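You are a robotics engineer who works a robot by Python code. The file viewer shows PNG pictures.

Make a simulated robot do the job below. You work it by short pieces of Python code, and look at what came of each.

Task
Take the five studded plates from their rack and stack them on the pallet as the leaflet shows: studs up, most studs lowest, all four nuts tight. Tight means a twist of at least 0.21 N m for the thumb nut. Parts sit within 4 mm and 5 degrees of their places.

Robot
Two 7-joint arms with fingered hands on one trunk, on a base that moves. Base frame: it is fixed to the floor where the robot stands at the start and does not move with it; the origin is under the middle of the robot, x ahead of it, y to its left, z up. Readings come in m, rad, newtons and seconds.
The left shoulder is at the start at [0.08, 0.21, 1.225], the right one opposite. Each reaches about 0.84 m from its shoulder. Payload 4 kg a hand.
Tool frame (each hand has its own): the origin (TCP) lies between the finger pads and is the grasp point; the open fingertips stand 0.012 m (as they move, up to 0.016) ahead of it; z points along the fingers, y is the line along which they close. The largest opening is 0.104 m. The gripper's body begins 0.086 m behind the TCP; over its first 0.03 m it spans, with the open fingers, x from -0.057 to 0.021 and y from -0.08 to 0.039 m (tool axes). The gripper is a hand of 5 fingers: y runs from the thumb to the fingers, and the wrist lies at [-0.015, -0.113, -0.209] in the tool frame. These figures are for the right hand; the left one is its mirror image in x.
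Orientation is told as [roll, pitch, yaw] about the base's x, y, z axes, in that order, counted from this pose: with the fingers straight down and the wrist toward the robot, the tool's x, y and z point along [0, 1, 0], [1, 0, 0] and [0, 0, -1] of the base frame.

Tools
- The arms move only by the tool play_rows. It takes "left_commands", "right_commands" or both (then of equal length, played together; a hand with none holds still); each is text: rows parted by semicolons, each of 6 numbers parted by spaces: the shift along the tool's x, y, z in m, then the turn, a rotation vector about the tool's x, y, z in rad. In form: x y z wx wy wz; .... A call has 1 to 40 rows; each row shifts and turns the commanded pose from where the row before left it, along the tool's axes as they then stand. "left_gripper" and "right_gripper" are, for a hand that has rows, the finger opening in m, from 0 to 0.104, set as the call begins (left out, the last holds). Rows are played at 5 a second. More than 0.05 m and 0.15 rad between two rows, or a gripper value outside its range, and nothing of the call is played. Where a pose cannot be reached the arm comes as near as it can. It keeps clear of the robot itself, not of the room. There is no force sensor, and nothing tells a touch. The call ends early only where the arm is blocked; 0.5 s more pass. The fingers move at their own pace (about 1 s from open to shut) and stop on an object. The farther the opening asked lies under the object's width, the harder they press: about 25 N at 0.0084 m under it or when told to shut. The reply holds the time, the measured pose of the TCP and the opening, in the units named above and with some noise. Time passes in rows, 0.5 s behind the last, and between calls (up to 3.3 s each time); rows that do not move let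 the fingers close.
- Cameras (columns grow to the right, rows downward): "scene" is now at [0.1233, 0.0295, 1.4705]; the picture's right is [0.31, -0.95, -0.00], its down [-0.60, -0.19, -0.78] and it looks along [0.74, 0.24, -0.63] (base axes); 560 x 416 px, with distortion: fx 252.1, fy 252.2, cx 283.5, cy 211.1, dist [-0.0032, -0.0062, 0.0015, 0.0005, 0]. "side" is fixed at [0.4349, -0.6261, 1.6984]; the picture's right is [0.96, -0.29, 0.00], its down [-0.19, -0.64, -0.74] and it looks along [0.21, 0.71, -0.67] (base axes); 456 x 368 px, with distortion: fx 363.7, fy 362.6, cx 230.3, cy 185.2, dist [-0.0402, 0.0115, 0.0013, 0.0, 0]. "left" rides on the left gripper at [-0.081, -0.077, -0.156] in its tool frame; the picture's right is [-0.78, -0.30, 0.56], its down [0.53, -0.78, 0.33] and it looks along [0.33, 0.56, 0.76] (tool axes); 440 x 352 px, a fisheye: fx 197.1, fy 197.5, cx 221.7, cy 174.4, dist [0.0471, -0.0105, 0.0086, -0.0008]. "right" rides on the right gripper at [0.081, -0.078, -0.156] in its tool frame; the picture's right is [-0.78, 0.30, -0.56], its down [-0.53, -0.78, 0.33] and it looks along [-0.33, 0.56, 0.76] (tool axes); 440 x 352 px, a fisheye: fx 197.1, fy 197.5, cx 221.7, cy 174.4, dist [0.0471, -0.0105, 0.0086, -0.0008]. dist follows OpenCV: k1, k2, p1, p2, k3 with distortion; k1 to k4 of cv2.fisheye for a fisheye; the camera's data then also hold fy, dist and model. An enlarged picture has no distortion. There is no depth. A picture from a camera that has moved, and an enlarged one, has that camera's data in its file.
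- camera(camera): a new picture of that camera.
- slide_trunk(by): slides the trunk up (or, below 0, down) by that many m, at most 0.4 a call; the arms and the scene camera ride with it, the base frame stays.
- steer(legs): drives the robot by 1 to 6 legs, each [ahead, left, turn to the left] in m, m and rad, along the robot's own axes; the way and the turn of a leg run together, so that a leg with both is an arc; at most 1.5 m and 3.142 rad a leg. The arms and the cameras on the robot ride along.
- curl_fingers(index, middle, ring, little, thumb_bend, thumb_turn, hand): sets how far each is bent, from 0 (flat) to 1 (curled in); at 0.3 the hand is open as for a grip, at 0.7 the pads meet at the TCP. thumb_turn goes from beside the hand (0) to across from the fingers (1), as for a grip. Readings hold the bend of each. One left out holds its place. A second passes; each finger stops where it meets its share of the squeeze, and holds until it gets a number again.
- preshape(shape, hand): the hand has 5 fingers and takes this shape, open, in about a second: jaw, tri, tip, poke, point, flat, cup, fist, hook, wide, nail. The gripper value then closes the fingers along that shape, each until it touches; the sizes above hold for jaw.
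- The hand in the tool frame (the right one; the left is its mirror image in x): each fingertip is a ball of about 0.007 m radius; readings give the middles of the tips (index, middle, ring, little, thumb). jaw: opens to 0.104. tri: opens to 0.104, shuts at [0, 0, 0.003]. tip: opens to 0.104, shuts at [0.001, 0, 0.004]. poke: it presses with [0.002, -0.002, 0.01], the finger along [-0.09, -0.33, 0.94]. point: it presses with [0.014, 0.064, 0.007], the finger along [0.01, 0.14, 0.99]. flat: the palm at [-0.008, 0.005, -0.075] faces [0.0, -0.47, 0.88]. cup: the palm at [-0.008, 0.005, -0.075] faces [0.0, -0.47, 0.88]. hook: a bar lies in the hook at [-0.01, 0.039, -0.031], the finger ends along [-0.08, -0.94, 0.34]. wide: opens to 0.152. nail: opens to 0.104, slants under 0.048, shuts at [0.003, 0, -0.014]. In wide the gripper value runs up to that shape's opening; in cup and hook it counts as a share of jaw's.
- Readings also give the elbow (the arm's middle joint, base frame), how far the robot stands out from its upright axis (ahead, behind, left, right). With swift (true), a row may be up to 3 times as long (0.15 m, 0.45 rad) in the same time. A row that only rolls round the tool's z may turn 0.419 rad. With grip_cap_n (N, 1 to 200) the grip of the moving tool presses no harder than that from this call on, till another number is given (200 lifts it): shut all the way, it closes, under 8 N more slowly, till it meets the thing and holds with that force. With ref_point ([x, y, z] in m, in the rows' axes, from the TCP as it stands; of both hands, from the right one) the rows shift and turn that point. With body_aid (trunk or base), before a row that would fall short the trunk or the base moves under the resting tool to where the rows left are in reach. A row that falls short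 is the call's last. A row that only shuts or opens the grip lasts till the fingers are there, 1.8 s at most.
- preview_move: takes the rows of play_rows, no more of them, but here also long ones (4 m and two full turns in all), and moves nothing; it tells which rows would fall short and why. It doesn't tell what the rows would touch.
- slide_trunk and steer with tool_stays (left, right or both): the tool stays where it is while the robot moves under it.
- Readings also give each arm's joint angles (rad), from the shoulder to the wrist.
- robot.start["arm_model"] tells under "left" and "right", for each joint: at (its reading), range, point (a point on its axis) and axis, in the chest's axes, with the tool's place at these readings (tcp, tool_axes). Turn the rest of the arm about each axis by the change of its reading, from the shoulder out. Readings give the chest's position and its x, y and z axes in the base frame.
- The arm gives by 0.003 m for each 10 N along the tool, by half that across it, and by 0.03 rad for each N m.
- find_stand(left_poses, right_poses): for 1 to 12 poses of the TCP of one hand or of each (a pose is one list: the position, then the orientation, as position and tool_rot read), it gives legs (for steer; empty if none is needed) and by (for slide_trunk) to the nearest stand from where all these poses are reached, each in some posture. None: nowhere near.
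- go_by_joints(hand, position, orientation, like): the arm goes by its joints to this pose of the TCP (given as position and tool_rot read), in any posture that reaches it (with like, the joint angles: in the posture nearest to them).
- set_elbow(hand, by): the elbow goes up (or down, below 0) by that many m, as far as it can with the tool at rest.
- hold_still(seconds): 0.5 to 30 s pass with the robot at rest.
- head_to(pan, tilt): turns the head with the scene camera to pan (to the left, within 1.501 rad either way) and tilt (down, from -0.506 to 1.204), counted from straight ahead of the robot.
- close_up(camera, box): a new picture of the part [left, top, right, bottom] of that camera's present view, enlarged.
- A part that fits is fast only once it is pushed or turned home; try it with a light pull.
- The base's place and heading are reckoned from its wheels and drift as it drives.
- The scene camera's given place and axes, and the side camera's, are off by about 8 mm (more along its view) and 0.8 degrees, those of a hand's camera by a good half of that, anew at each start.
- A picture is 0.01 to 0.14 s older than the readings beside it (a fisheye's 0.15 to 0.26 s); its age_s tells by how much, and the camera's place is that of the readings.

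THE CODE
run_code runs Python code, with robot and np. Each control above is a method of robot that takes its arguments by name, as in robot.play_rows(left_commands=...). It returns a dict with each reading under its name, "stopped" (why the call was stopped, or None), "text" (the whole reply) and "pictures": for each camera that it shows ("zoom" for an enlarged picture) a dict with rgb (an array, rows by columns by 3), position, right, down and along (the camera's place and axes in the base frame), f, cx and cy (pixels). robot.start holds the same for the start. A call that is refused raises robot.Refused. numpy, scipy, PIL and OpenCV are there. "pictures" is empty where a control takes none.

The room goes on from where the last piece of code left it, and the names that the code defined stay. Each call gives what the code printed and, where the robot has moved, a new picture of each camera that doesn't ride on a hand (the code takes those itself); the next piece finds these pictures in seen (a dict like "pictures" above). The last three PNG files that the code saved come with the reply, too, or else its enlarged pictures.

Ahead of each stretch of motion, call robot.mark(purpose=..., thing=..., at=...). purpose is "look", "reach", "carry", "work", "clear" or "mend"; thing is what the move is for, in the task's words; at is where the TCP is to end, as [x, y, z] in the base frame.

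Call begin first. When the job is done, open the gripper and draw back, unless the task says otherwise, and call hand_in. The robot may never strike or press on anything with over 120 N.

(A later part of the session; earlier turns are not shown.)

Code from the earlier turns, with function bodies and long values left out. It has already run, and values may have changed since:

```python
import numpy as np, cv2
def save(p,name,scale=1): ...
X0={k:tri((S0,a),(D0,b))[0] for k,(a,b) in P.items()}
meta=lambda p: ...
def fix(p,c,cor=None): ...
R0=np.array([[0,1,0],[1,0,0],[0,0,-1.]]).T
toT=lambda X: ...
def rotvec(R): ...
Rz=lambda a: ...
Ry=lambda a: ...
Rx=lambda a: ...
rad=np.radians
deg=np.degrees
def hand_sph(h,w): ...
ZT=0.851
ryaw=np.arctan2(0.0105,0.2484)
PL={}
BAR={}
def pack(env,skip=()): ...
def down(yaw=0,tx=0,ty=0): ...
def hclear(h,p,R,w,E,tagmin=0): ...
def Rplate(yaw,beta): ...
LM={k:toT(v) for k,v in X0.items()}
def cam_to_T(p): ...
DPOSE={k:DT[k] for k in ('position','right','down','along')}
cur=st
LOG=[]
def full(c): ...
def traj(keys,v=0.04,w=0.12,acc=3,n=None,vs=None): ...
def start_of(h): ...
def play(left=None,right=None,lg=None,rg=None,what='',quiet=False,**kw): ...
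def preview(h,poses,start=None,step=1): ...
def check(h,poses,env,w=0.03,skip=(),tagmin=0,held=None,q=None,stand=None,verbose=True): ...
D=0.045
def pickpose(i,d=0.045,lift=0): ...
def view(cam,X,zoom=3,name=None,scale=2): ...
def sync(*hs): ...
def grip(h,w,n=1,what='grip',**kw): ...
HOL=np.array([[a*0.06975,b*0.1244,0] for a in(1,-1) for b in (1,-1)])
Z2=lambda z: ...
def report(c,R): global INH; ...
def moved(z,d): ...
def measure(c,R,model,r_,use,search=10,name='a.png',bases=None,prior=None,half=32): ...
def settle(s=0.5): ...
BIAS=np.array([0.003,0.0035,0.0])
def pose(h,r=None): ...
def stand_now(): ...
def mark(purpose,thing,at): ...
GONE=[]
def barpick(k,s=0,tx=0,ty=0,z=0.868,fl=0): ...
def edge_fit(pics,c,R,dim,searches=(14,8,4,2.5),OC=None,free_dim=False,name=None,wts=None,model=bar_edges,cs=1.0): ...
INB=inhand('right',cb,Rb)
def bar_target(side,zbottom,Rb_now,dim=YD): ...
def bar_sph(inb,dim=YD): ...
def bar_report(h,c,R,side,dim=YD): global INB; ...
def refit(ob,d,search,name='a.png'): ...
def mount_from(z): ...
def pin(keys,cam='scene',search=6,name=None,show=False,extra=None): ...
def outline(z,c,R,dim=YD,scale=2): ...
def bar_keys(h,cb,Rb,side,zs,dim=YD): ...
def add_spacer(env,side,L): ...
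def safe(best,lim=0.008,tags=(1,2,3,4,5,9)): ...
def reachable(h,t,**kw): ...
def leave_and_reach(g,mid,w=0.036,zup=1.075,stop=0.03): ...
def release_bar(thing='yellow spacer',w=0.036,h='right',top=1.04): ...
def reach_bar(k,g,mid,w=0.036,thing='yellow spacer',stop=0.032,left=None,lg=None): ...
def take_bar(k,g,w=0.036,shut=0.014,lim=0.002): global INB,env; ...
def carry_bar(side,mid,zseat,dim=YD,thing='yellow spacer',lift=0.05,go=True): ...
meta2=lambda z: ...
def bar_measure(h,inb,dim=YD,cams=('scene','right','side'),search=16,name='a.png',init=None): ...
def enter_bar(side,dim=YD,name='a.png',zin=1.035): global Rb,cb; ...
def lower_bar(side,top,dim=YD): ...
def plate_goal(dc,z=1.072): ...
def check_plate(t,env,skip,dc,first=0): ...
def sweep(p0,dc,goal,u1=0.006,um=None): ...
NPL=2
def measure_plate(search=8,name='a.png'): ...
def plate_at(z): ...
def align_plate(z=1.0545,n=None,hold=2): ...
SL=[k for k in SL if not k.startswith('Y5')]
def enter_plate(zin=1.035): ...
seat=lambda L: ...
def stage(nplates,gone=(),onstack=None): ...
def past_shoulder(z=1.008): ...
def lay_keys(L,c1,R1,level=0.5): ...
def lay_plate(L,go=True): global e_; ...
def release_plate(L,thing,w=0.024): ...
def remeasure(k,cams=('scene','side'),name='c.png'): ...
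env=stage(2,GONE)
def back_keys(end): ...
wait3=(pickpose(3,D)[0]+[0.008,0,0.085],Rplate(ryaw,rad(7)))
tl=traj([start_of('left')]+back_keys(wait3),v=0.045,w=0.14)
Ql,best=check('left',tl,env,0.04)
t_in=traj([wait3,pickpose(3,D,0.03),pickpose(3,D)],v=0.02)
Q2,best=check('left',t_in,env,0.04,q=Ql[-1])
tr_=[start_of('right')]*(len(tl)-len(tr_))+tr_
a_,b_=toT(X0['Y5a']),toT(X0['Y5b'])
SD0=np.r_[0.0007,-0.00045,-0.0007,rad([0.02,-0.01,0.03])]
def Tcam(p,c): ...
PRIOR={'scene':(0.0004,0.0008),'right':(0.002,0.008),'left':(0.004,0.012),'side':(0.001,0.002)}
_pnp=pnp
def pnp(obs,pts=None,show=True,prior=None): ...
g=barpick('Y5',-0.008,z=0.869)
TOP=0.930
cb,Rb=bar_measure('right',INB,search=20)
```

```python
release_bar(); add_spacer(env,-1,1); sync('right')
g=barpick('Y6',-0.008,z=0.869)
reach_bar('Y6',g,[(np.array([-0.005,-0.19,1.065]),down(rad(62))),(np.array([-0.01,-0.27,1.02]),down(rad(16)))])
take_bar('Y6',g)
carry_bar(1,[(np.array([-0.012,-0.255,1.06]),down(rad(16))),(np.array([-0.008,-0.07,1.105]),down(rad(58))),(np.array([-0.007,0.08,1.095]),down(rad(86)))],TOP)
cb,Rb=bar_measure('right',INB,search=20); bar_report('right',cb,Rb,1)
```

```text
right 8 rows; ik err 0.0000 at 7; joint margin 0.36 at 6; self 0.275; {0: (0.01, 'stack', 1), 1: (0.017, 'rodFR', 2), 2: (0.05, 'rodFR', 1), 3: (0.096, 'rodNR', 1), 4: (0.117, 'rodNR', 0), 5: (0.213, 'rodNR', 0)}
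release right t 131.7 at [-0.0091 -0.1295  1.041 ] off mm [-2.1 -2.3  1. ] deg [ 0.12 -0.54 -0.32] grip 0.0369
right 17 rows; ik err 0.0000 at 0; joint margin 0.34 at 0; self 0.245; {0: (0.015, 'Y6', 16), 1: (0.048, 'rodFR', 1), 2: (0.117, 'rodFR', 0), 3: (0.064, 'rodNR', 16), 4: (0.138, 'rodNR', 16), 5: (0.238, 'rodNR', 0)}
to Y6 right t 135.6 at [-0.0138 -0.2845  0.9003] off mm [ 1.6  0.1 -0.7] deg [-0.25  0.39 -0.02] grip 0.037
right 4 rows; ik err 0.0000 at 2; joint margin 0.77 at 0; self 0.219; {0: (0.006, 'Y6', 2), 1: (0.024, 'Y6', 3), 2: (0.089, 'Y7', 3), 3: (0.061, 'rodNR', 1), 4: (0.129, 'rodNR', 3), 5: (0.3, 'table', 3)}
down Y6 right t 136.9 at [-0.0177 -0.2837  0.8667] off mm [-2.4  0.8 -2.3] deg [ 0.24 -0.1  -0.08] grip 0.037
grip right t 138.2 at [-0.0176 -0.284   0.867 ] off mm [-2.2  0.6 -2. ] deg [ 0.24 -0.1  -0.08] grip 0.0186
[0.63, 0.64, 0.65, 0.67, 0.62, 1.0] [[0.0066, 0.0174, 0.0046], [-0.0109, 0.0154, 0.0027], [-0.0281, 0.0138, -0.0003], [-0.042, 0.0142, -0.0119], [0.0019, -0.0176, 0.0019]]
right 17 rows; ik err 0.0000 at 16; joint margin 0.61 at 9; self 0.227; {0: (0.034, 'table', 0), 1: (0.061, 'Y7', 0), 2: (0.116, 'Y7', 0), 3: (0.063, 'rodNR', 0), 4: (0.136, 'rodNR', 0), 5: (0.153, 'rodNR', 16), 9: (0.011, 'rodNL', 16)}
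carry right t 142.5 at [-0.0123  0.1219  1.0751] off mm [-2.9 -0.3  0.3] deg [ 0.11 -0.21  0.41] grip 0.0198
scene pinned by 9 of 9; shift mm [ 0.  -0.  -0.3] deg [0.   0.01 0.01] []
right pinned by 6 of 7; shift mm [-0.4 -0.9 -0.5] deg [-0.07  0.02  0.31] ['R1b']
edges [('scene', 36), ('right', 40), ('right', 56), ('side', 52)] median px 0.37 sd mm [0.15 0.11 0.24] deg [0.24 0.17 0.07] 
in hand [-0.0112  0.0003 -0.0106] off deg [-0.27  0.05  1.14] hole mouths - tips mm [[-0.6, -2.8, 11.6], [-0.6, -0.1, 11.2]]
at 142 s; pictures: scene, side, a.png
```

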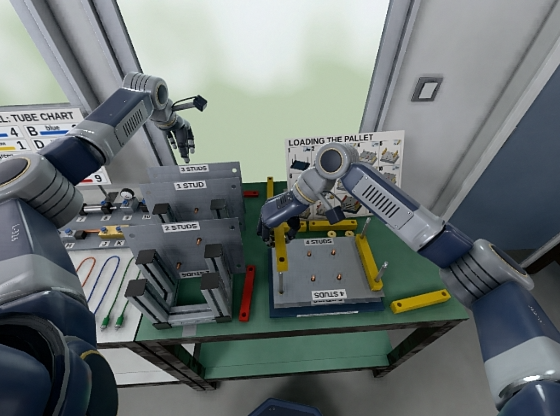

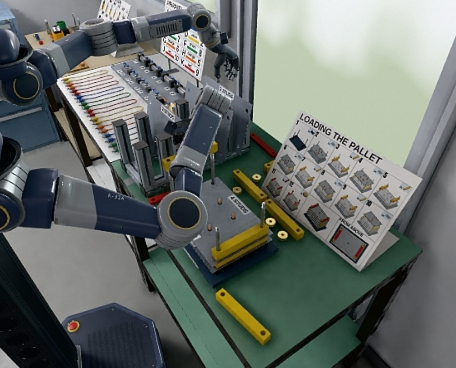

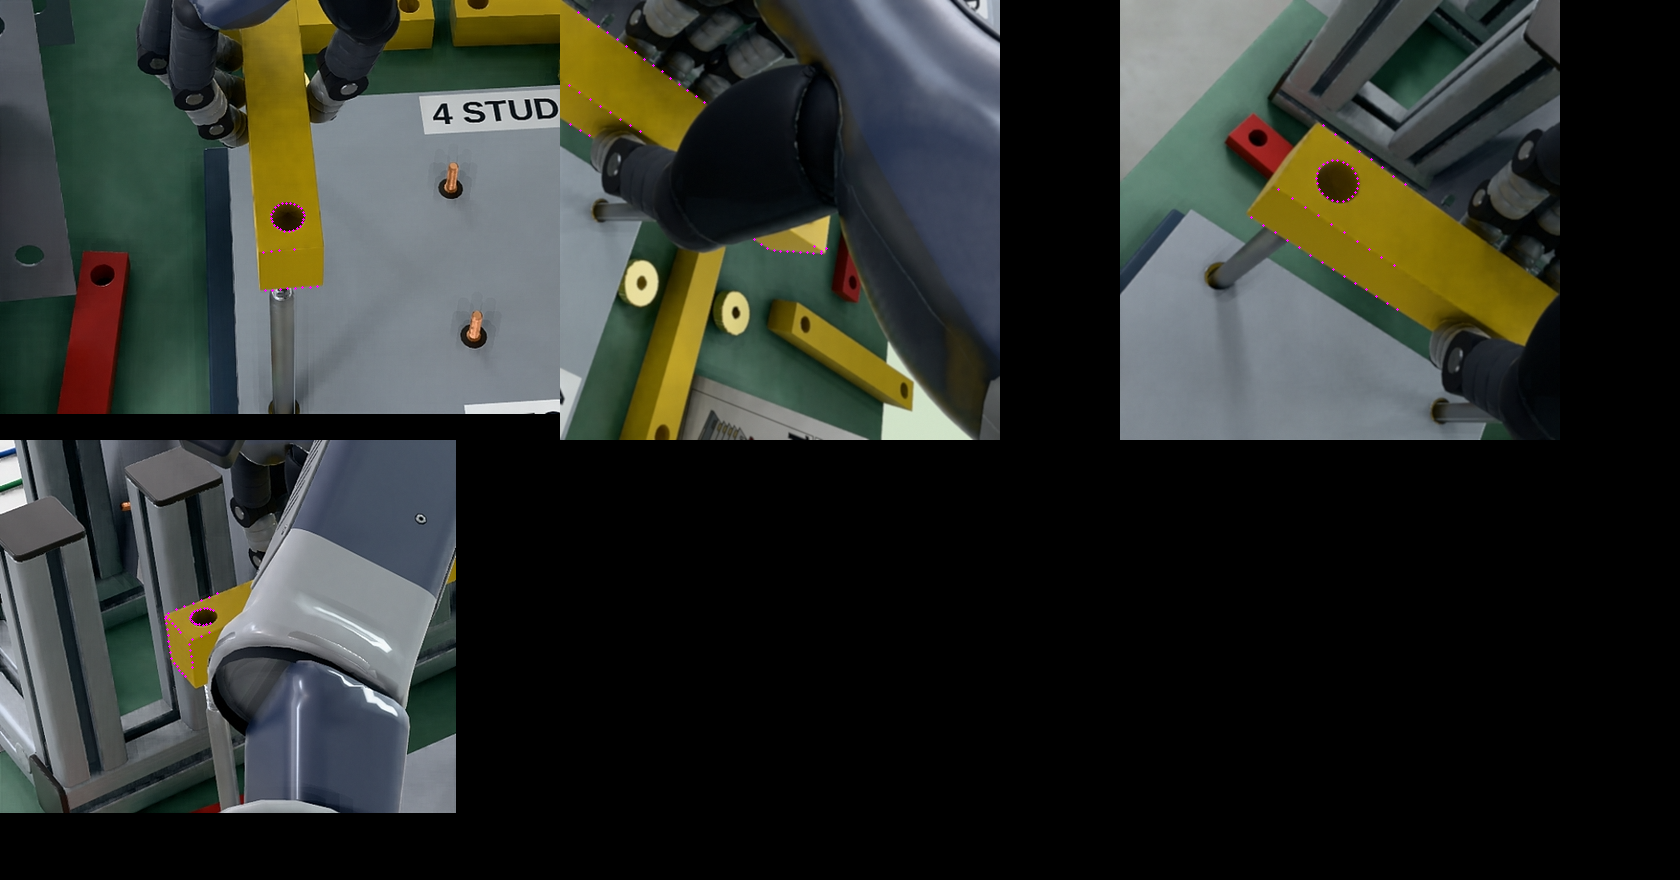

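```python
enter_bar(1); lower_bar(1,TOP)
save(Z2(view('scene',np.array([0,0.124,0.95]),4)),'b.png')
```

```text
enter right t 144.0 at [-0.0137  0.1249  1.055 ] off mm [-4.9  1.2  3.3] deg [0.24 0.03 0.18] grip 0.0188
scene pinned by 9 of 9; shift mm [ 0.1 -0.  -0.2] deg [0.01 0.01 0.01] []
right pinned by 5 of 6; shift mm [ 1.7 -1.5  0.9] deg [-0.14  0.09  0.38] ['R1b']
edges [('scene', 35), ('right', 39), ('right', 54), ('side', 47)] median px 0.33 sd mm [0.12 0.11 0.2 ] deg [0.27 0.12 0.06] 
in hand [-0.0133  0.0008 -0.0091] off deg [-0.11  0.57 -0.49] hole mouths - tips mm [[-0.1, 2.5, -9.4], [-0.1, 1.3, -11.0]]
right 11 rows; ik err 0.0000 at 0; joint margin 0.64 at 0; self 0.235; {0: (0.006, 'stack', 10), 1: (0.019, 'rodFL', 9), 2: (0.05, 'rodFL', 10), 3: (0.092, 'rodNL', 10), 4: (0.066, 'rodNR', 10), 5: (0.124, 'rodNR', 10)}
lower right t 146.7 at [-0.0137  0.124   0.9471] off mm [-4.9  2.2  1. ] deg [ 0.06 -0.21  0.19] grip 0.0191
at 147 s; pictures: scene, side, a.png, b.png
```

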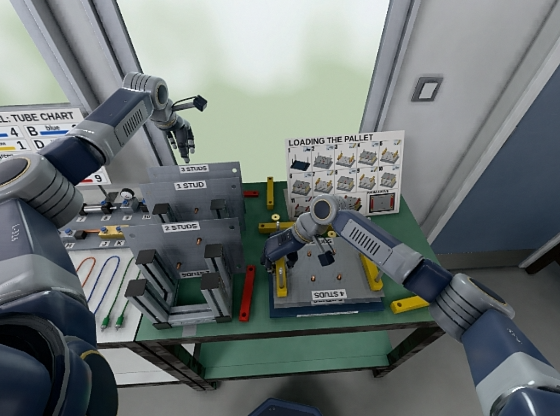

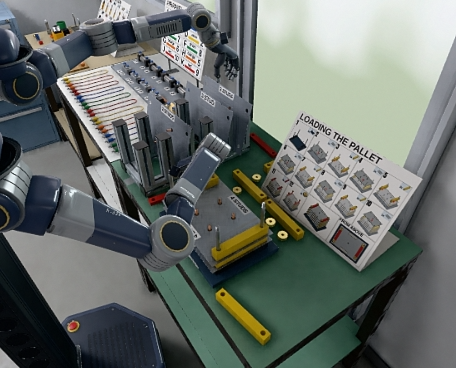

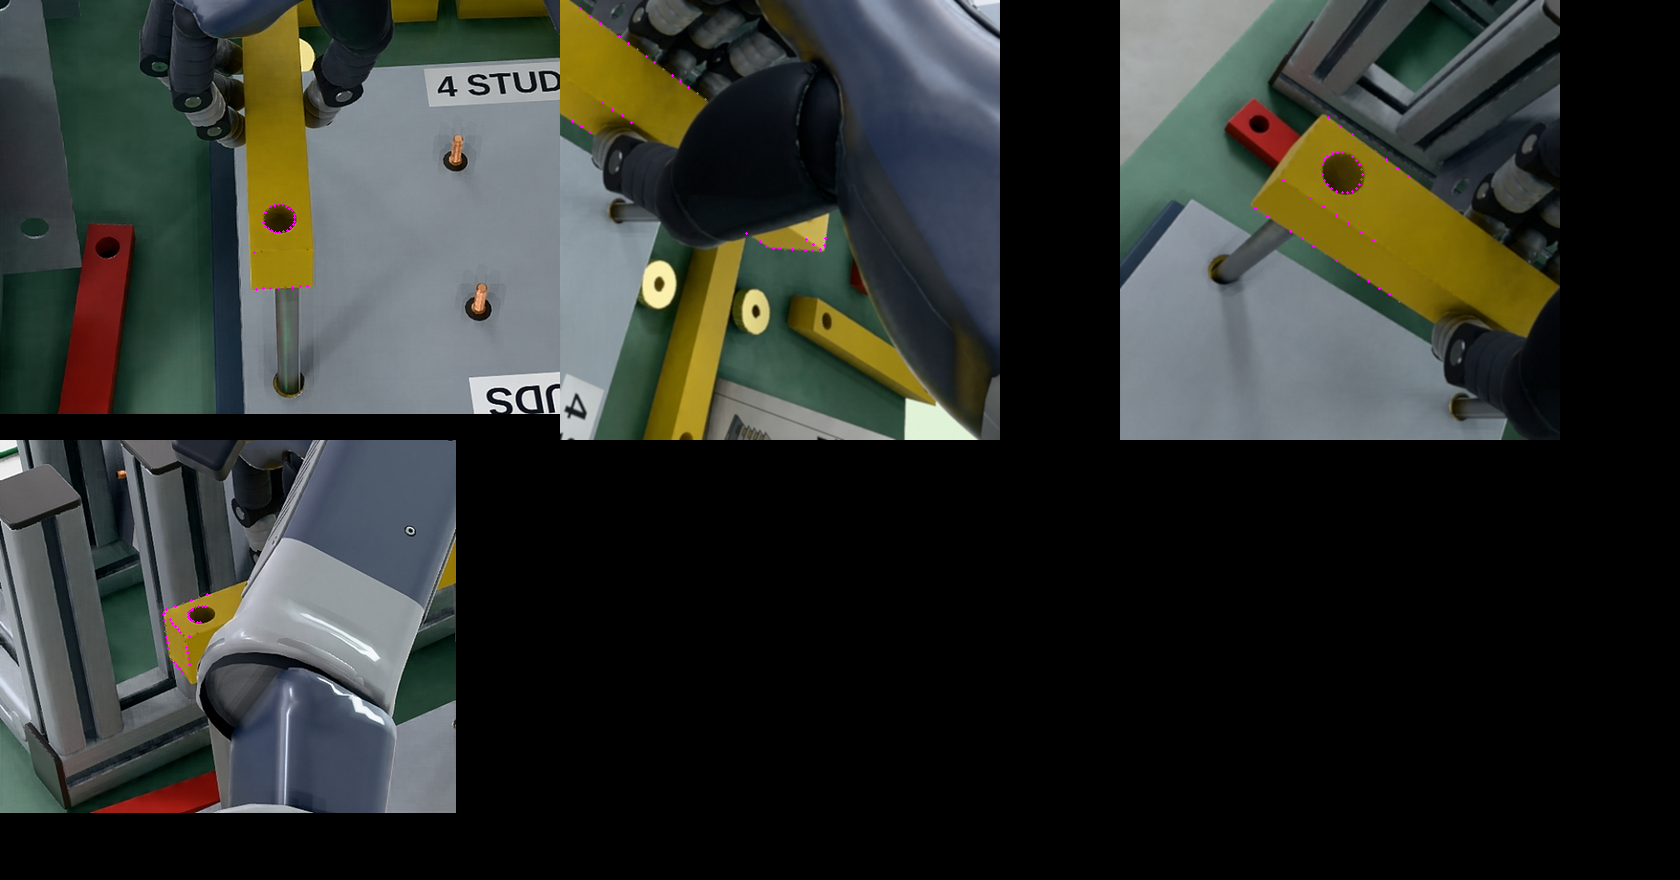

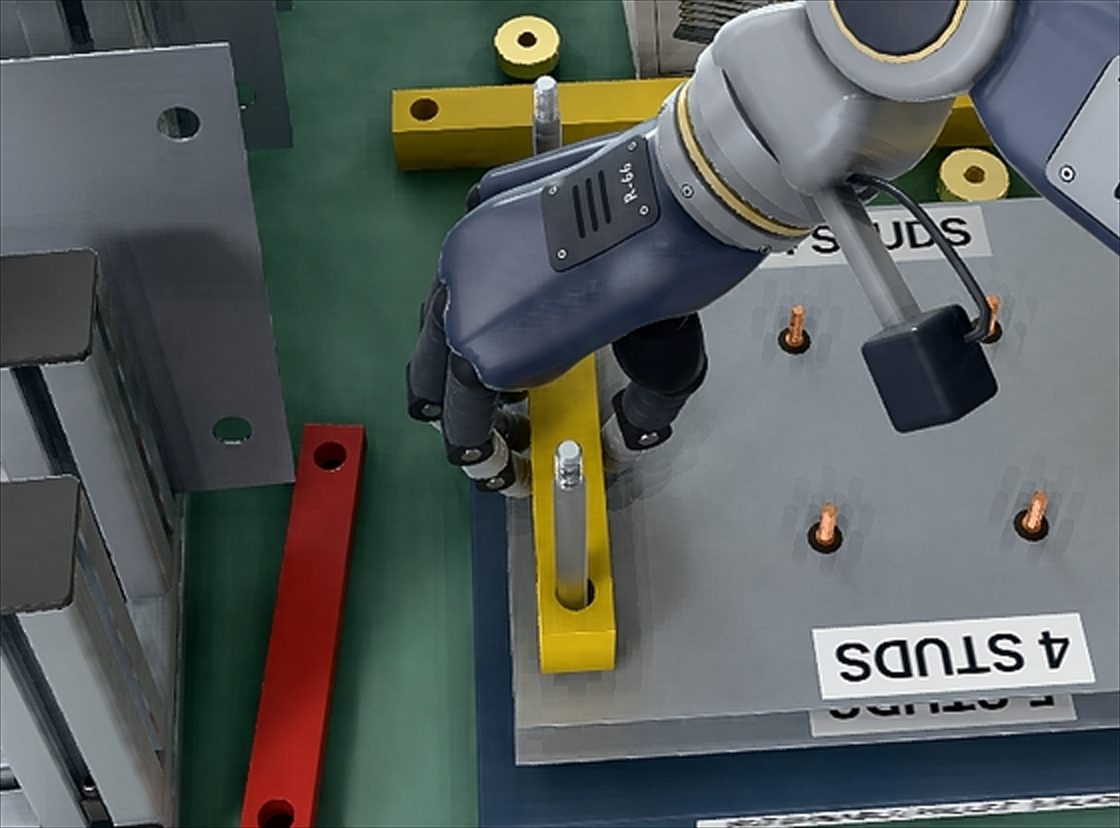

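```python
print(cur['time_s'], LOG[-1][0], GONE, NPL)
print({h:(pose(h)[0].round(4).tolist(),cur[h+'_grip_width']) for h in ('left','right')}, np.round(stand_now(),4))
b=full('scene'); print(b['raw']['position'])
cb,Rb=bar_measure('right',INB,search=10,name=None); print(cb.round(4),deg(rotvec(Rb@bar_target(1,0,Rb)[1].T)).round(2))
save(b,'a.png',2)
```

```text
146.7 lower ['Y3', 'Y4', 'Y5', 'Y6'] 2
{'left': ([0.2867, 0.3818, 1.1243], 0.0398), 'right': ([-0.0137, 0.124, 0.9471], 0.0191)} [-0.4768  0.1461 -0.2327  1.3158]
[0.2154 0.1007 1.5474]
scene pinned by 9 of 9; shift mm [-0.1 -0.  -0.1] deg [0.   0.   0.01] []
right pinned by 3 of 3; shift mm [ 0.4 -1.4  1.1] deg [-0.04 -0.1   0.32] []
edges [('scene', 36), ('right', 45), ('right', 64)] median px 0.26 sd mm [0.14 0.13 0.25] deg [0.22 0.16 0.08] 
[-0.0016  0.1229  0.9586] [0.63 0.62 0.08]
at 147 s; pictures: a.png
```

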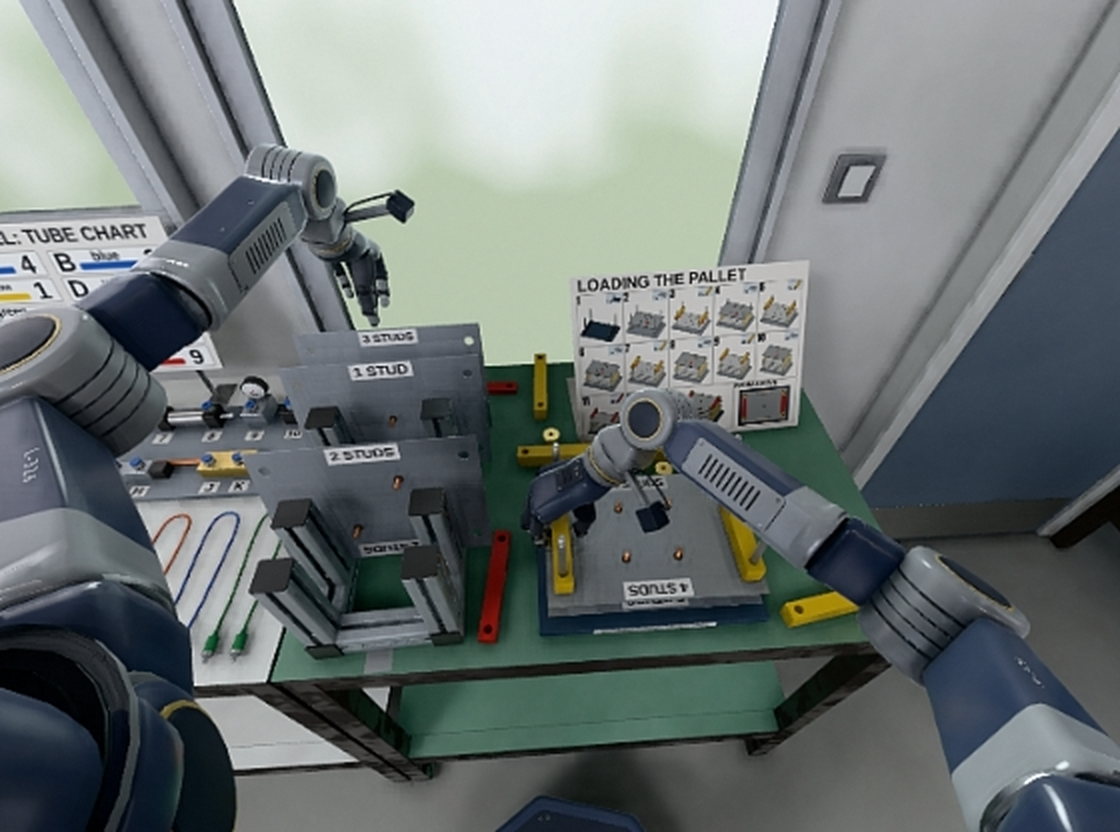

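```python
def full_stack_env(n,gone):
    e=stage(n,gone)
    if n<5:
        for s in(1,-1): add_spacer(e,s,n-1)
    return e
def grasp_search(k,env,N=6000,w=0.034,tyr=(-70,70),txr=12,dyr=15,seed=0,yawmax=125,hands=('left','right'),sr=0.075):
    rg=np.random.default_rng(seed); c,an=BAR[k]; E=pack(env,('table',k)); out=[]; top=2*c[2]-ZT
    for _ in range(N):
        h=hands[rg.integers(len(hands))]; fl=rg.integers(2); yaw0=(an+np.pi/2+fl*np.pi+np.pi)%(2*np.pi)-np.pi
        if abs(yaw0)>rad(yawmax): continue
        dy,tx,ty,s=rg.uniform(-dyr,dyr),rg.uniform(-txr,txr),rg.uniform(*tyr),rg.uniform(-sr,sr)
        R=Rz(yaw0+rad(dy))@R0@Ry(rad(ty))@Rx(rad(tx)); S,tag=hand_sph(h,w); low=((S[:,:3]@R.T)[:,2]-S[:,3]).min()
        p=c+s*np.array([np.cos(an),np.sin(an),0]); p[2]=ZT+0.001-low
        m=-1 if h=='left' else 1
        tp=p+np.array([[0.006*m,0.017,0.004],[-0.011*m,0.017,0.004],[-0.027*m,0.016,0],[0,-0.016,0.002]])@R.T
        if tp[3,2]>top-0.001 or tp[:2,2].min()>top-0.002: continue
        d,n,tg,wr=hclear(h,p,R,w,E,0)
        out.append((round(d,3),n,int(tg),h,round(deg(yaw0)),round(dy),round(tx),round(ty),round(s,3),int((tp[:3,2]<top).sum()),wr.round(2).tolist()))
    return out
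for n in (2,5):
    o=grasp_search('R1',full_stack_env(n,GONE),14000); print('plates on stack',n,len(o))
    for lo,hi in ((0,0.015),(0.015,0.035),(0.035,0.055),(0.055,0.08)):
        for x in sorted([x for x in o if lo<=abs(x[8])<hi],key=lambda x:-x[0])[:3]: print('  ',x)
```

```text
plates on stack 2 3356
   (np.float64(0.005), 'stack', 2, 'right', 84, 14, -2, -49, -0.011, 1, [-0.17, 0.08, 1.01])
   (np.float64(0.004), 'rackbase', 1, 'right', 84, 7, -3, -46, -0.002, 1, [-0.17, 0.09, 1.02])
   (np.float64(0.003), 'sp11', 2, 'right', 84, 2, -6, -43, -0.001, 1, [-0.16, 0.1, 1.02])
   (np.float64(0.006), 'rackbase', 1, 'right', 84, 8, -11, -41, -0.03, 1, [-0.16, 0.07, 1.01])
   (np.float64(0.006), 'post0-1', 1, 'right', 84, 14, -8, -40, -0.034, 1, [-0.16, 0.07, 1.02])
   (np.float64(0.005), 'stack', 2, 'right', 84, 12, -7, -51, -0.02, 1, [-0.18, 0.07, 1.0])
   (np.float64(0.004), 'rackbase', 0, 'right', 84, 10, -11, -54, -0.052, 1, [-0.21, 0.06, 0.98])
   (np.float64(0.004), 'rackbase', 1, 'right', 84, 8, -12, -54, -0.046, 1, [-0.21, 0.07, 0.98])
   (np.float64(0.002), 'rackbase', 0, 'right', 84, 3, -9, -25, -0.043, 1, [-0.15, 0.09, 1.04])
   (np.float64(0.002), 'rackbase', 0, 'right', 84, 12, -8, -57, -0.056, 1, [-0.22, 0.07, 0.98])
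   (np.float64(0.002), 'rackbase', 0, 'right', 84, 9, -10, -30, -0.065, 1, [-0.17, 0.07, 1.03])
   (np.float64(0.002), 'rackbase', 0, 'right', 84, 12, -9, -52, -0.064, 1, [-0.22, 0.07, 0.99])
plates on stack 5 3356
   (np.float64(0.001), 'rackbase', 1, 'right', 84, -10, -11, -55, 0.007, 1, [-0.2, 0.11, 0.98])
   (np.float64(0.001), 'rackbase', 1, 'right', 84, 0, -6, -57, -0.005, 1, [-0.21, 0.11, 0.98])
   (np.float64(0.0), 'rackbase', 1, 'right', 84, -5, -9, -56, -0.006, 1, [-0.21, 0.11, 0.98])
   (np.float64(0.003), 'stack', 2, 'right', 84, 11, -8, -49, -0.031, 1, [-0.18, 0.07, 1.0])
   (np.float64(0.003), 'rackbase', 1, 'right', 84, 5, -7, -58, -0.017, 1, [-0.21, 0.09, 0.98])
   (np.float64(0.003), 'rackbase', 1, 'right', 84, 2, -11, -55, -0.021, 1, [-0.2, 0.08, 0.98])
   (np.float64(0.004), 'rackbase', 0, 'right', 84, 10, -11, -54, -0.052, 1, [-0.21, 0.06, 0.98])
   (np.float64(0.004), 'rackbase', 1, 'right', 84, 8, -12, -54, -0.046, 1, [-0.21, 0.07, 0.98])
   (np.float64(0.002), 'rackbase', 1, 'right', 84, 7, -10, -51, -0.048, 1, [-0.21, 0.08, 0.99])
   (np.float64(0.002), 'stack', 2, 'left', 84, 13, -4, 48, 0.069, 1, [0.19, 0.1, 1.01])
   (np.float64(0.002), 'Y1', 3, 'left', 84, 14, -4, 52, 0.062, 1, [0.2, 0.11, 1.0])
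   (np.float64(0.002), 'rackbase', 0, 'right', 84, 12, -8, -57, -0.056, 1, [-0.22, 0.07, 0.98])
at 147 s; pictures: none, as the robot has not moved
```

```python
release_bar(top=1.06); add_spacer(env,1,1)
sync()
pk=pickpose(3,D)
PARK=(np.array([-0.07,-0.39,0.935]),down(0))
tr_=traj([start_of('right'),(np.array([-0.01,0.0,1.09]),down(rad(75))),(np.array([-0.04,-0.25,1.07]),down(rad(25))),PARK],v=0.045,w=0.14)
pk=(pk[0]+pk[1][:,1]*-0.001+[0,0,0.001],pk[1])
tl=traj([start_of('left'),(pk[0]+PL[3][1][:,0]*0.03,pk[1]),pk],v=0.018,acc=3); tl=[start_of('left')]*(len(tr_)-len(tl))+tl
Q,best=check('right',tr_,env,0.036); safe(best); Q,best=check('left',tl,env,0.04); safe(best); reachable('right',tr_); reachable('left',tl)
mark('reach','plate with 3 studs',pk[0])
play(left=tl,right=tr_,what='reach p3')
r=grip('left',0.0)
view('side',pk[0]+[0,0,0.02],5,'a.png')
SL=[k for k in SL if k in LM and not k.startswith('p3')]
c1,R1=measure(*PL[3],HOL,0.0065,{'scene':[0,1],'side':[0,1,3]},6,name='b.png',bases={'scene':pin(SL)}); report(c1,R1); print(((c1-PL[3][0])*1000).round(1))
```

```text
right 8 rows; ik err 0.0000 at 7; joint margin 0.62 at 7; self 0.235; {0: (0.006, 'stack', 1), 1: (0.019, 'rodFL', 0), 2: (0.05, 'rodFL', 1), 3: (0.092, 'rodNL', 1), 4: (0.066, 'rodNR', 0), 5: (0.124, 'rodNR', 0)}
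release right t 149.4 at [-0.0109  0.122   1.0638] off mm [-2.1  0.2  3.8] deg [ 0.06 -0.21  0.19] grip 0.037
right 17 rows; ik err 0.0000 at 16; joint margin 0.55 at 15; self 0.252; {0: (0.042, 'rodNR', 6), 1: (0.064, 'rodNL', 0), 2: (0.138, 'rodFL', 0), 3: (0.178, 'rodNR', 14), 4: (0.134, 'rodNR', 0), 5: (0.146, 'rodNR', 0)}
left 17 rows; ik err 0.0000 at 13; joint margin 0.34 at 13; self 0.315; {0: (0.006, 'studs3', 16), 1: (0.02, 'plate3', 16), 2: (0.07, 'plate3', 16), 3: (0.122, 'plate1', 16), 4: (0.136, 'plate2', 16), 5: (0.161, 'post01', 16)}
reach p3 left t 154.0 at [0.2801 0.3723 1.0441] off mm [-0.8 -3.1  1.6] deg [-0.16 -0.28 -0.39] grip 0.0398
reach p3 right t 154.0 at [-0.073  -0.387   0.9327] off mm [-3.   3.  -2.3] deg [0.11 0.29 0.22] grip 0.037
grip left t 155.9 at [0.2813 0.3723 1.0439] off mm [ 0.4 -3.1  1.4] deg [-0.21 -0.23 -0.37] grip 0.0
[0.7, 0.7, 0.71, 0.71, 0.7, 1.0] [[-0.006, 0.005, 0.0039], [0.011, 0.0061, 0.0039], [0.027, 0.0055, 0.0004], [0.0436, 0.0053, -0.0116], [0.0, -0.006, 0.0034]]
scene pinned by 13 of 13; shift mm [ 0.2  0.  -0.2] deg [0.   0.02 0.  ] []
res px [0.5 0.6 0.2 0.4 0.1]
plate centre [0.2656 0.3774 0.9891] in hand [ 0.0059 -0.0022  0.0569] turned in hand deg [-1.05  0.18 -0.56] TCP on plate [ 0.0569 -0.0058 -0.0032]
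[-3.2 -0.4  0.8]
at 156 s; pictures: scene, side, a.png, b.png
```

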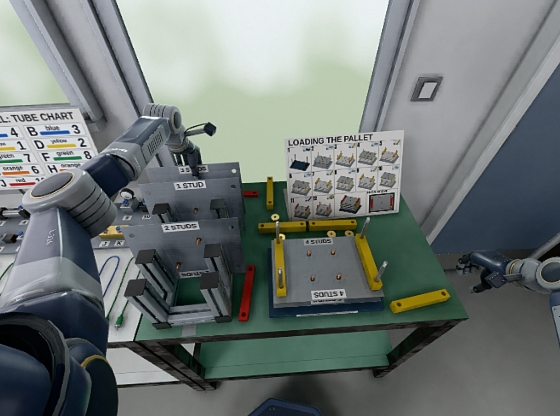

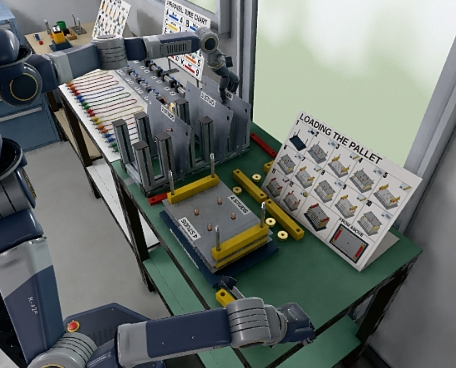

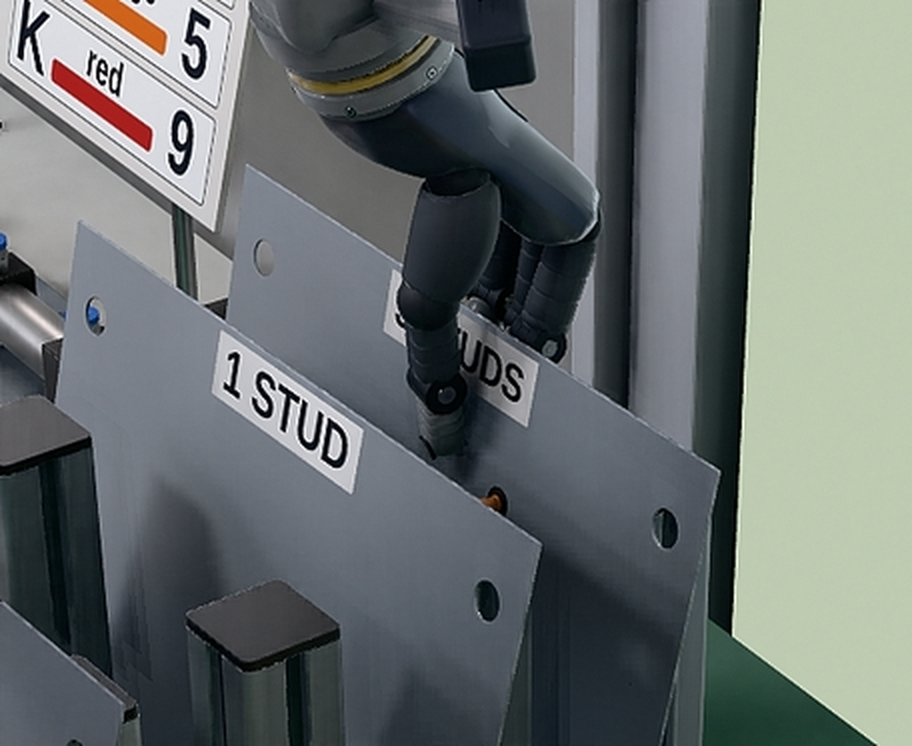

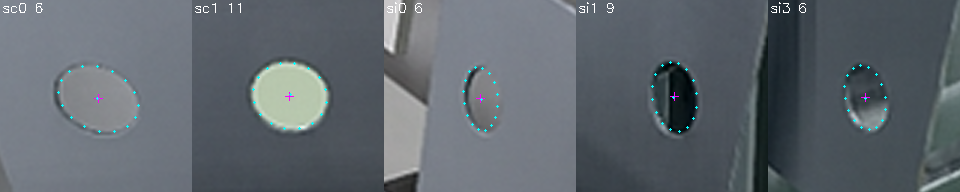

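```python
dc=0.0569; goal,inh_exp=plate_goal(dc,1.074)
p0,R0_=start_of('left')
def tail(goal,zs=1.253): return [(np.array([-0.005,0.055,zs-0.014]),Rplate(rad(-90),rad(30))),(np.array([-0.03,0.005,1.21]),Rplate(rad(-127),rad(55))),(np.array([-0.045,-0.008,1.155]),Rplate(rad(-160),rad(88))),goal]
keys=[(p0+[0.003,0,0.05],Rplate(ryaw,rad(12))),(np.array([p0[0]+0.003,p0[1],1.215]),Rplate(ryaw,rad(7))),(np.array([p0[0]-0.025,p0[1]-0.045,1.272]),Rplate(rad(0),rad(6))),(np.array([0.11,0.16,1.268]),Rplate(rad(-28),rad(11)))]+tail(goal)
t=traj([(p0,R0_)]+keys,v=0.042,w=0.13,acc=3.5); print(len(t))
Q,best=check('left',t,env,0.0,skip=('plate3','studs3')); print(Q[:,3].round(2))
print(check_plate(t,env,('plate3','studs3'),dc))
print(preview('left',t,step=2)['text'][:300])
```

```text
41
left 41 rows; ik err 0.0000 at 26; joint margin 0.10 at 27; self 0.069; {0: (0.019, 'post51', 0), 1: (0.036, 'post51', 0), 2: (0.08, 'plate1', 0), 3: (0.128, 'plate1', 0), 4: (0.146, 'plate1', 0), 5: (0.173, 'plate2', 0)}
[0.43 0.46 0.49 0.54 0.57 0.56 0.6  0.71 0.87 0.99 1.09 1.17 1.23 1.27
 1.28 1.28 1.27 1.25 1.23 1.21 1.18 1.14 1.09 1.04 1.   0.97 0.96 0.96
 0.99 1.04 1.09 1.15 1.22 1.29 1.36 1.44 1.5  1.53 1.55 1.55 1.55]
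[(-0.002, 'post5-1'), (-0.001, 'post5-1'), (0.0, 'post5-1'), (0.003, 'post5-1'), (0.005, 'post5-1'), (0.012, 'post5-1'), (0.04, 'plate1'), (0.039, 'plate1'), (0.029, 'plate1'), (0.027, 'plate1'), (0.032, 'plate1'), (0.042, 'plate1'), (0.055, 'plate1'), (0.052, 'plate2'), (0.049, 'plate2'), (0.049, 'plate2'), (0.052, 'plate2'), (0.055, 'rodFL'), (0.051, 'rodFL'), (0.048, 'rodFL'), (0.044, 'rodFL'), (0.042, 'rodFL'), (0.044, 'rodFL'), (0.042, 'rodNL'), (0.039, 'rodNL'), (0.035, 'rodNL'), (0.03, 'rodNL'), (0.028, 'rodNL'), (0.028, 'rodNL'), (0.035, 'rodNL'), (0.047, 'rodNL'), (0.051, 'rodFL'), (0.046, 'rodFL'), (0.042, 'rodFL'), (0.038, 'rodFL'), (0.034, 'rodFL'), (0.029, 'rodFL'), (0.027, 'rodFL'), (0.022, 'rodFL'), (0.019, 'rodFL'), (0.018, 'rodFL')]
every row is in reach
left fingertips at the last pose, as now bent (base frame): [[0.545, 0.07, 1.072], [0.55, 0.054, 1.07], [0.55, 0.036, 1.068], [0.543, 0.019, 1.063], [0.542, 0.062, 1.082]]
at 156 s; pictures: scene, side
```

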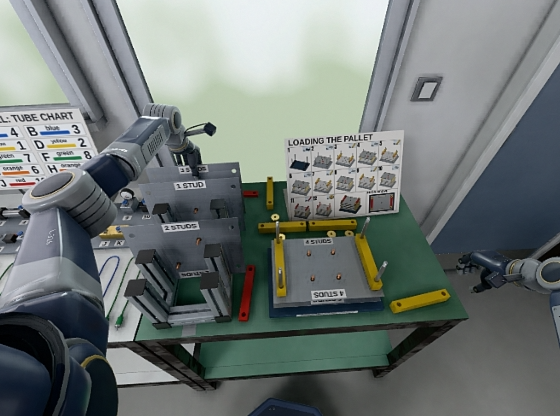

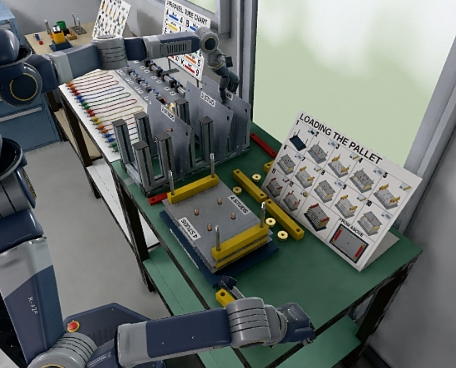

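```python
t=traj([(p0,R0_)]+keys,v=0.043,w=0.135,acc=3.5); print(len(t)); assert len(t)<=40; reachable('left',t)
mark('carry','plate with 3 studs',goal[0]-[0,0,1.074-seat(2)-0.012])
play(left=t,what='sweep p3'); print(cur['left_fingertips'])
INH=inh_exp; NPL=3
for k in ('p3TR','p3TL'): LM.pop(k,None)
c1,R1=measure_plate(32)
```

```text
39
sweep p3 left t 164.2 at [-5.9300e-02  1.0000e-03  1.0748e+00] off mm [-2.1 -2.3  1.7] deg [-0.03  0.68 -0.06] grip 0.0
[[-0.0037, 0.0069, 0.0043], [0.01, 0.006, 0.003], [0.0274, 0.0028, 0.0007], [0.0419, -0.0001, -0.0118], [0.0002, -0.0044, 0.0025]]
scene pinned by 3 of 4; shift mm [ 0.1  0.1 -0.3] deg [-0.01 -0.    0.  ] ['Y2b']
res px [0.4 0.4 0.4 0.2 0.6 0.3]
plate centre [-8.0000e-04 -3.3000e-03  1.0755e+00] in hand [0.0026 0.0177 0.0559] turned in hand deg [-18.16  -3.92  -7.82] TCP on plate [ 0.0584 -0.0053 -0.0001]
plate off level/yaw deg [-3.77 -0.27  0.93]
holes - rod tips mm [[1.8, -3.6, 36.7], [-2.2, -4.7, 20.5], [1.7, -1.4, 37.2], [-2.2, -2.5, 20.8]]
at 164 s; pictures: scene, side, a.png
```

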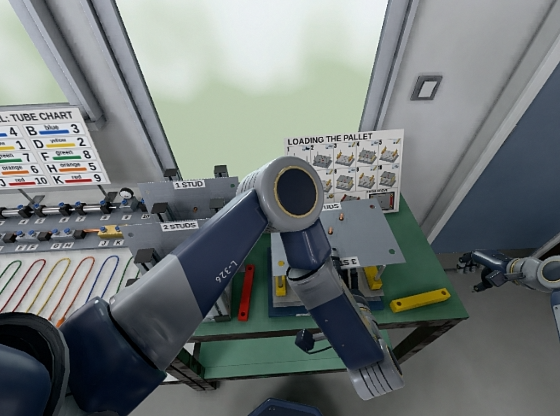

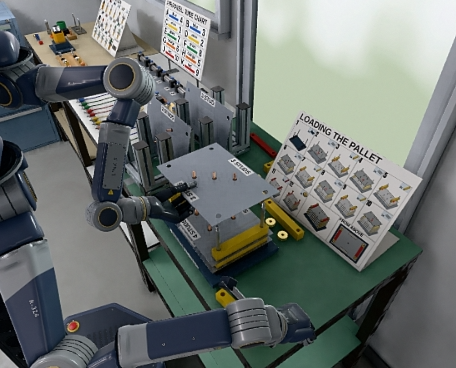

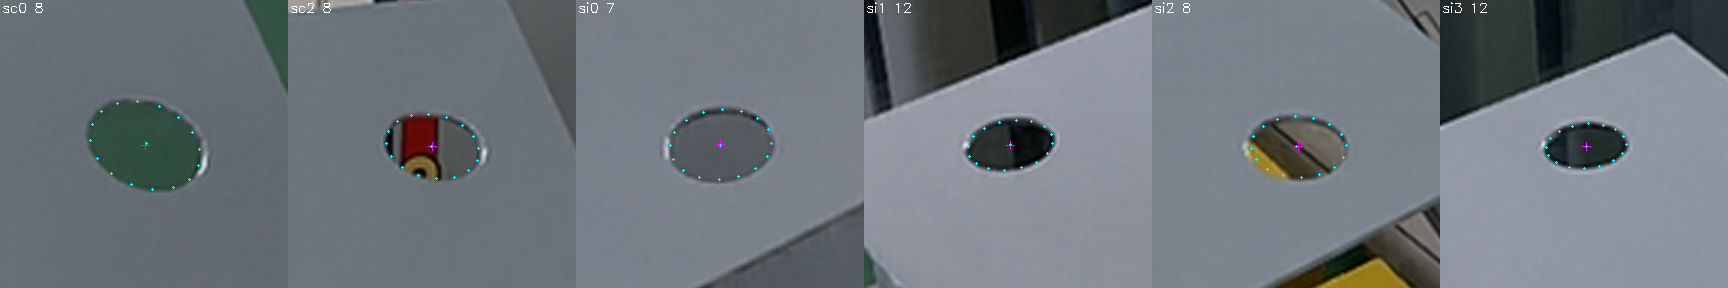

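```python
settle(0.6); c1,R1=measure_plate(20)
```

```text
t 164.8 {'left': [-2.0, -2.5, 1.7], 'right': [-2.9, 1.3, -3.1]}
scene pinned by 3 of 4; shift mm [ 0.4 -0.1 -0.3] deg [ 0.01  0.03 -0.01] ['Y2b']
res px [0.4 0.5 0.5 0.2 0.9 0.2]
plate centre [-4.0000e-04 -3.9000e-03  1.0756e+00] in hand [0.003  0.0181 0.0561] turned in hand deg [-18.31  -3.75  -7.85] TCP on plate [ 0.0587 -0.0055  0.0001]
plate off level/yaw deg [-3.62 -0.55  0.71]
holes - rod tips mm [[1.7, -4.0, 36.1], [-1.2, -5.0, 20.5], [1.7, -2.2, 37.3], [-1.2, -3.2, 21.5]]
at 165 s; pictures: scene, side, a.png
```

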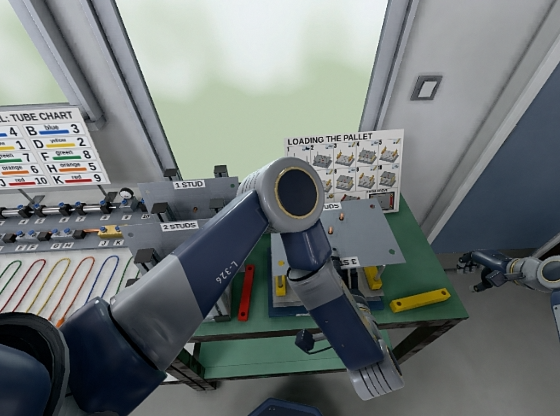

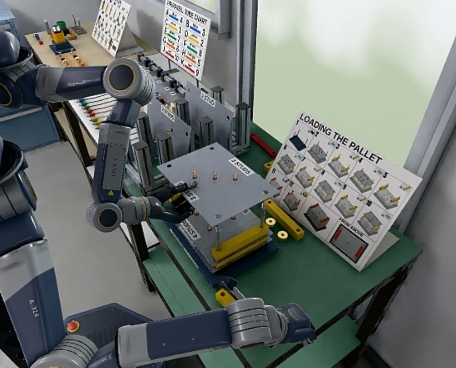

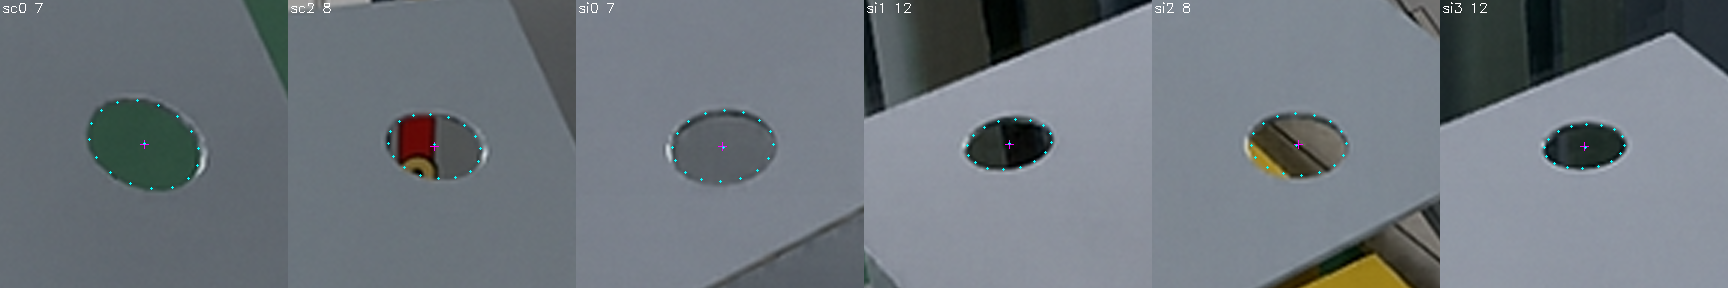

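```python
align_plate(1.056); c1,R1=measure_plate(16)
```

```text
align left t 167.4 at [-0.0567  0.006   1.0564] off mm [ 0.6 -1.8  1.9] deg [-0.03  0.06 -0.11] grip 0.0
scene pinned by 3 of 4; shift mm [-0.1  0.1 -0.3] deg [-0.01 -0.02 -0.01] ['Y2b']
res px [0.8 0.3 0.4 0.3 0.5 0.2]
plate centre [-1.0000e-04  1.2000e-03  1.0579e+00] in hand [0.0022 0.0162 0.0545] turned in hand deg [-18.82  -3.52  -6.92] TCP on plate [ 0.0567 -0.0047 -0.0018]
plate off level/yaw deg [ 0.82  0.3  -0.06]
holes - rod tips mm [[0.3, 1.8, 9.8], [0.7, 1.3, 13.5], [0.3, 1.6, 9.0], [0.7, 1.1, 12.5]]
at 167 s; pictures: scene, side, a.png
```

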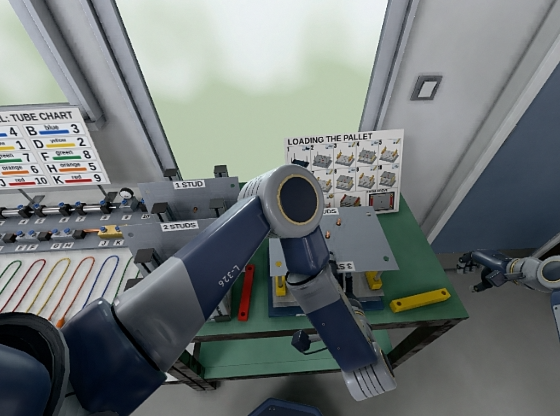

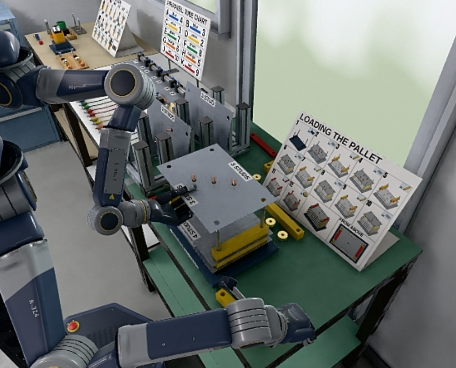

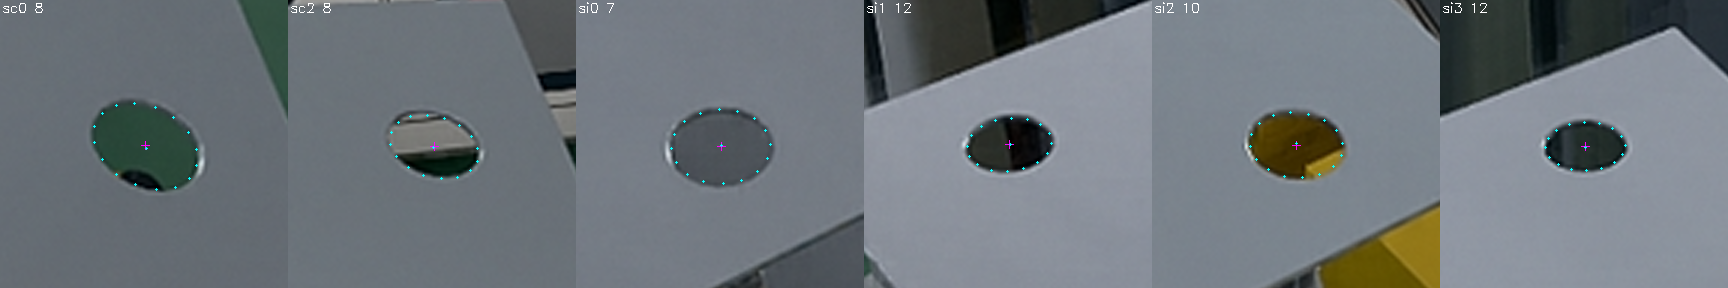

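```python
def on_rods(c1,R1):
    d=c1+HOL@R1.T-np.array([LM[k] for k in('rNR','rNL','rFR','rFL')])
    assert (d[:,2]<-0.004).all() and np.linalg.norm(d[:,:2],axis=1).max()<0.0036,'not on the rods'
enter_plate(); c1,R1=measure_plate(10); on_rods(c1,R1)
env=stage(3,GONE,2); add_spacer(env,1,1); add_spacer(env,-1,1); env.pop('stud_0')
past_shoulder(1.012); c1,R1=measure_plate(10); on_rods(c1,R1)
view('side',np.array([0,0,1.0]),3,'b.png')
t=lay_plate(2,go=False)
```

```text
enter left t 169.4 at [-0.0576  0.0044  1.0333] off mm [ 0.1 -1.9  2.1] deg [ 0.33  0.13 -0.2 ] grip 0.0
scene pinned by 4 of 5; shift mm [ 0.1  0.1 -0.3] deg [-0. -0. -0.] ['Y2b']
res px [0.1 0.2 0.1 0.2 0.3 0.1]
plate centre [-5.0000e-04 -2.0000e-04  1.0334e+00] in hand [0.0021 0.0179 0.0544] turned in hand deg [-18.94  -3.48  -6.7 ] TCP on plate [ 0.0571 -0.0045 -0.0004]
plate off level/yaw deg [ 0.58  0.19 -0.09]
holes - rod tips mm [[-0.2, 0.4, -14.2], [0.3, -0.1, -11.6], [-0.2, 0.2, -14.8], [0.3, -0.3, -12.3]]
lower left t 170.8 at [-0.0596  0.0038  1.0117] off mm [-1.8 -2.3  2.1] deg [ 0.21  0.14 -0.28] grip 0.0
scene pinned by 5 of 6; shift mm [ 0.2  0.1 -0.2] deg [ 0.    0.01 -0.  ] ['Y2b']
res px [0.2 0.2 0.4 0.1 0.5 0.2]
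plate centre [-6.0000e-04  5.0000e-04  1.0126e+00] in hand [0.0006 0.018  0.0562] turned in hand deg [-18.76  -3.79  -6.16] TCP on plate [ 0.0589 -0.0035 -0.0008]
plate off level/yaw deg [ 0.59 -0.13  0.26]
holes - rod tips mm [[0.5, 0.8, -35.5], [-0.6, 0.3, -32.8], [0.5, 1.4, -35.2], [-0.6, 0.9, -32.7]]
left 11 rows; ik err 0.0000 at 0; joint margin 0.15 at 0; self 0.066; {0: (0.009, 'stack', 5), 1: (0.005, 'stack', 4), 2: (0.092, 'stack', 3), 3: (0.12, 'rodNL', 10), 4: (0.113, 'rodNL', 10), 5: (0.143, 'post0-1', 10)}
at 171 s; pictures: scene, side, a.png, b.png
```

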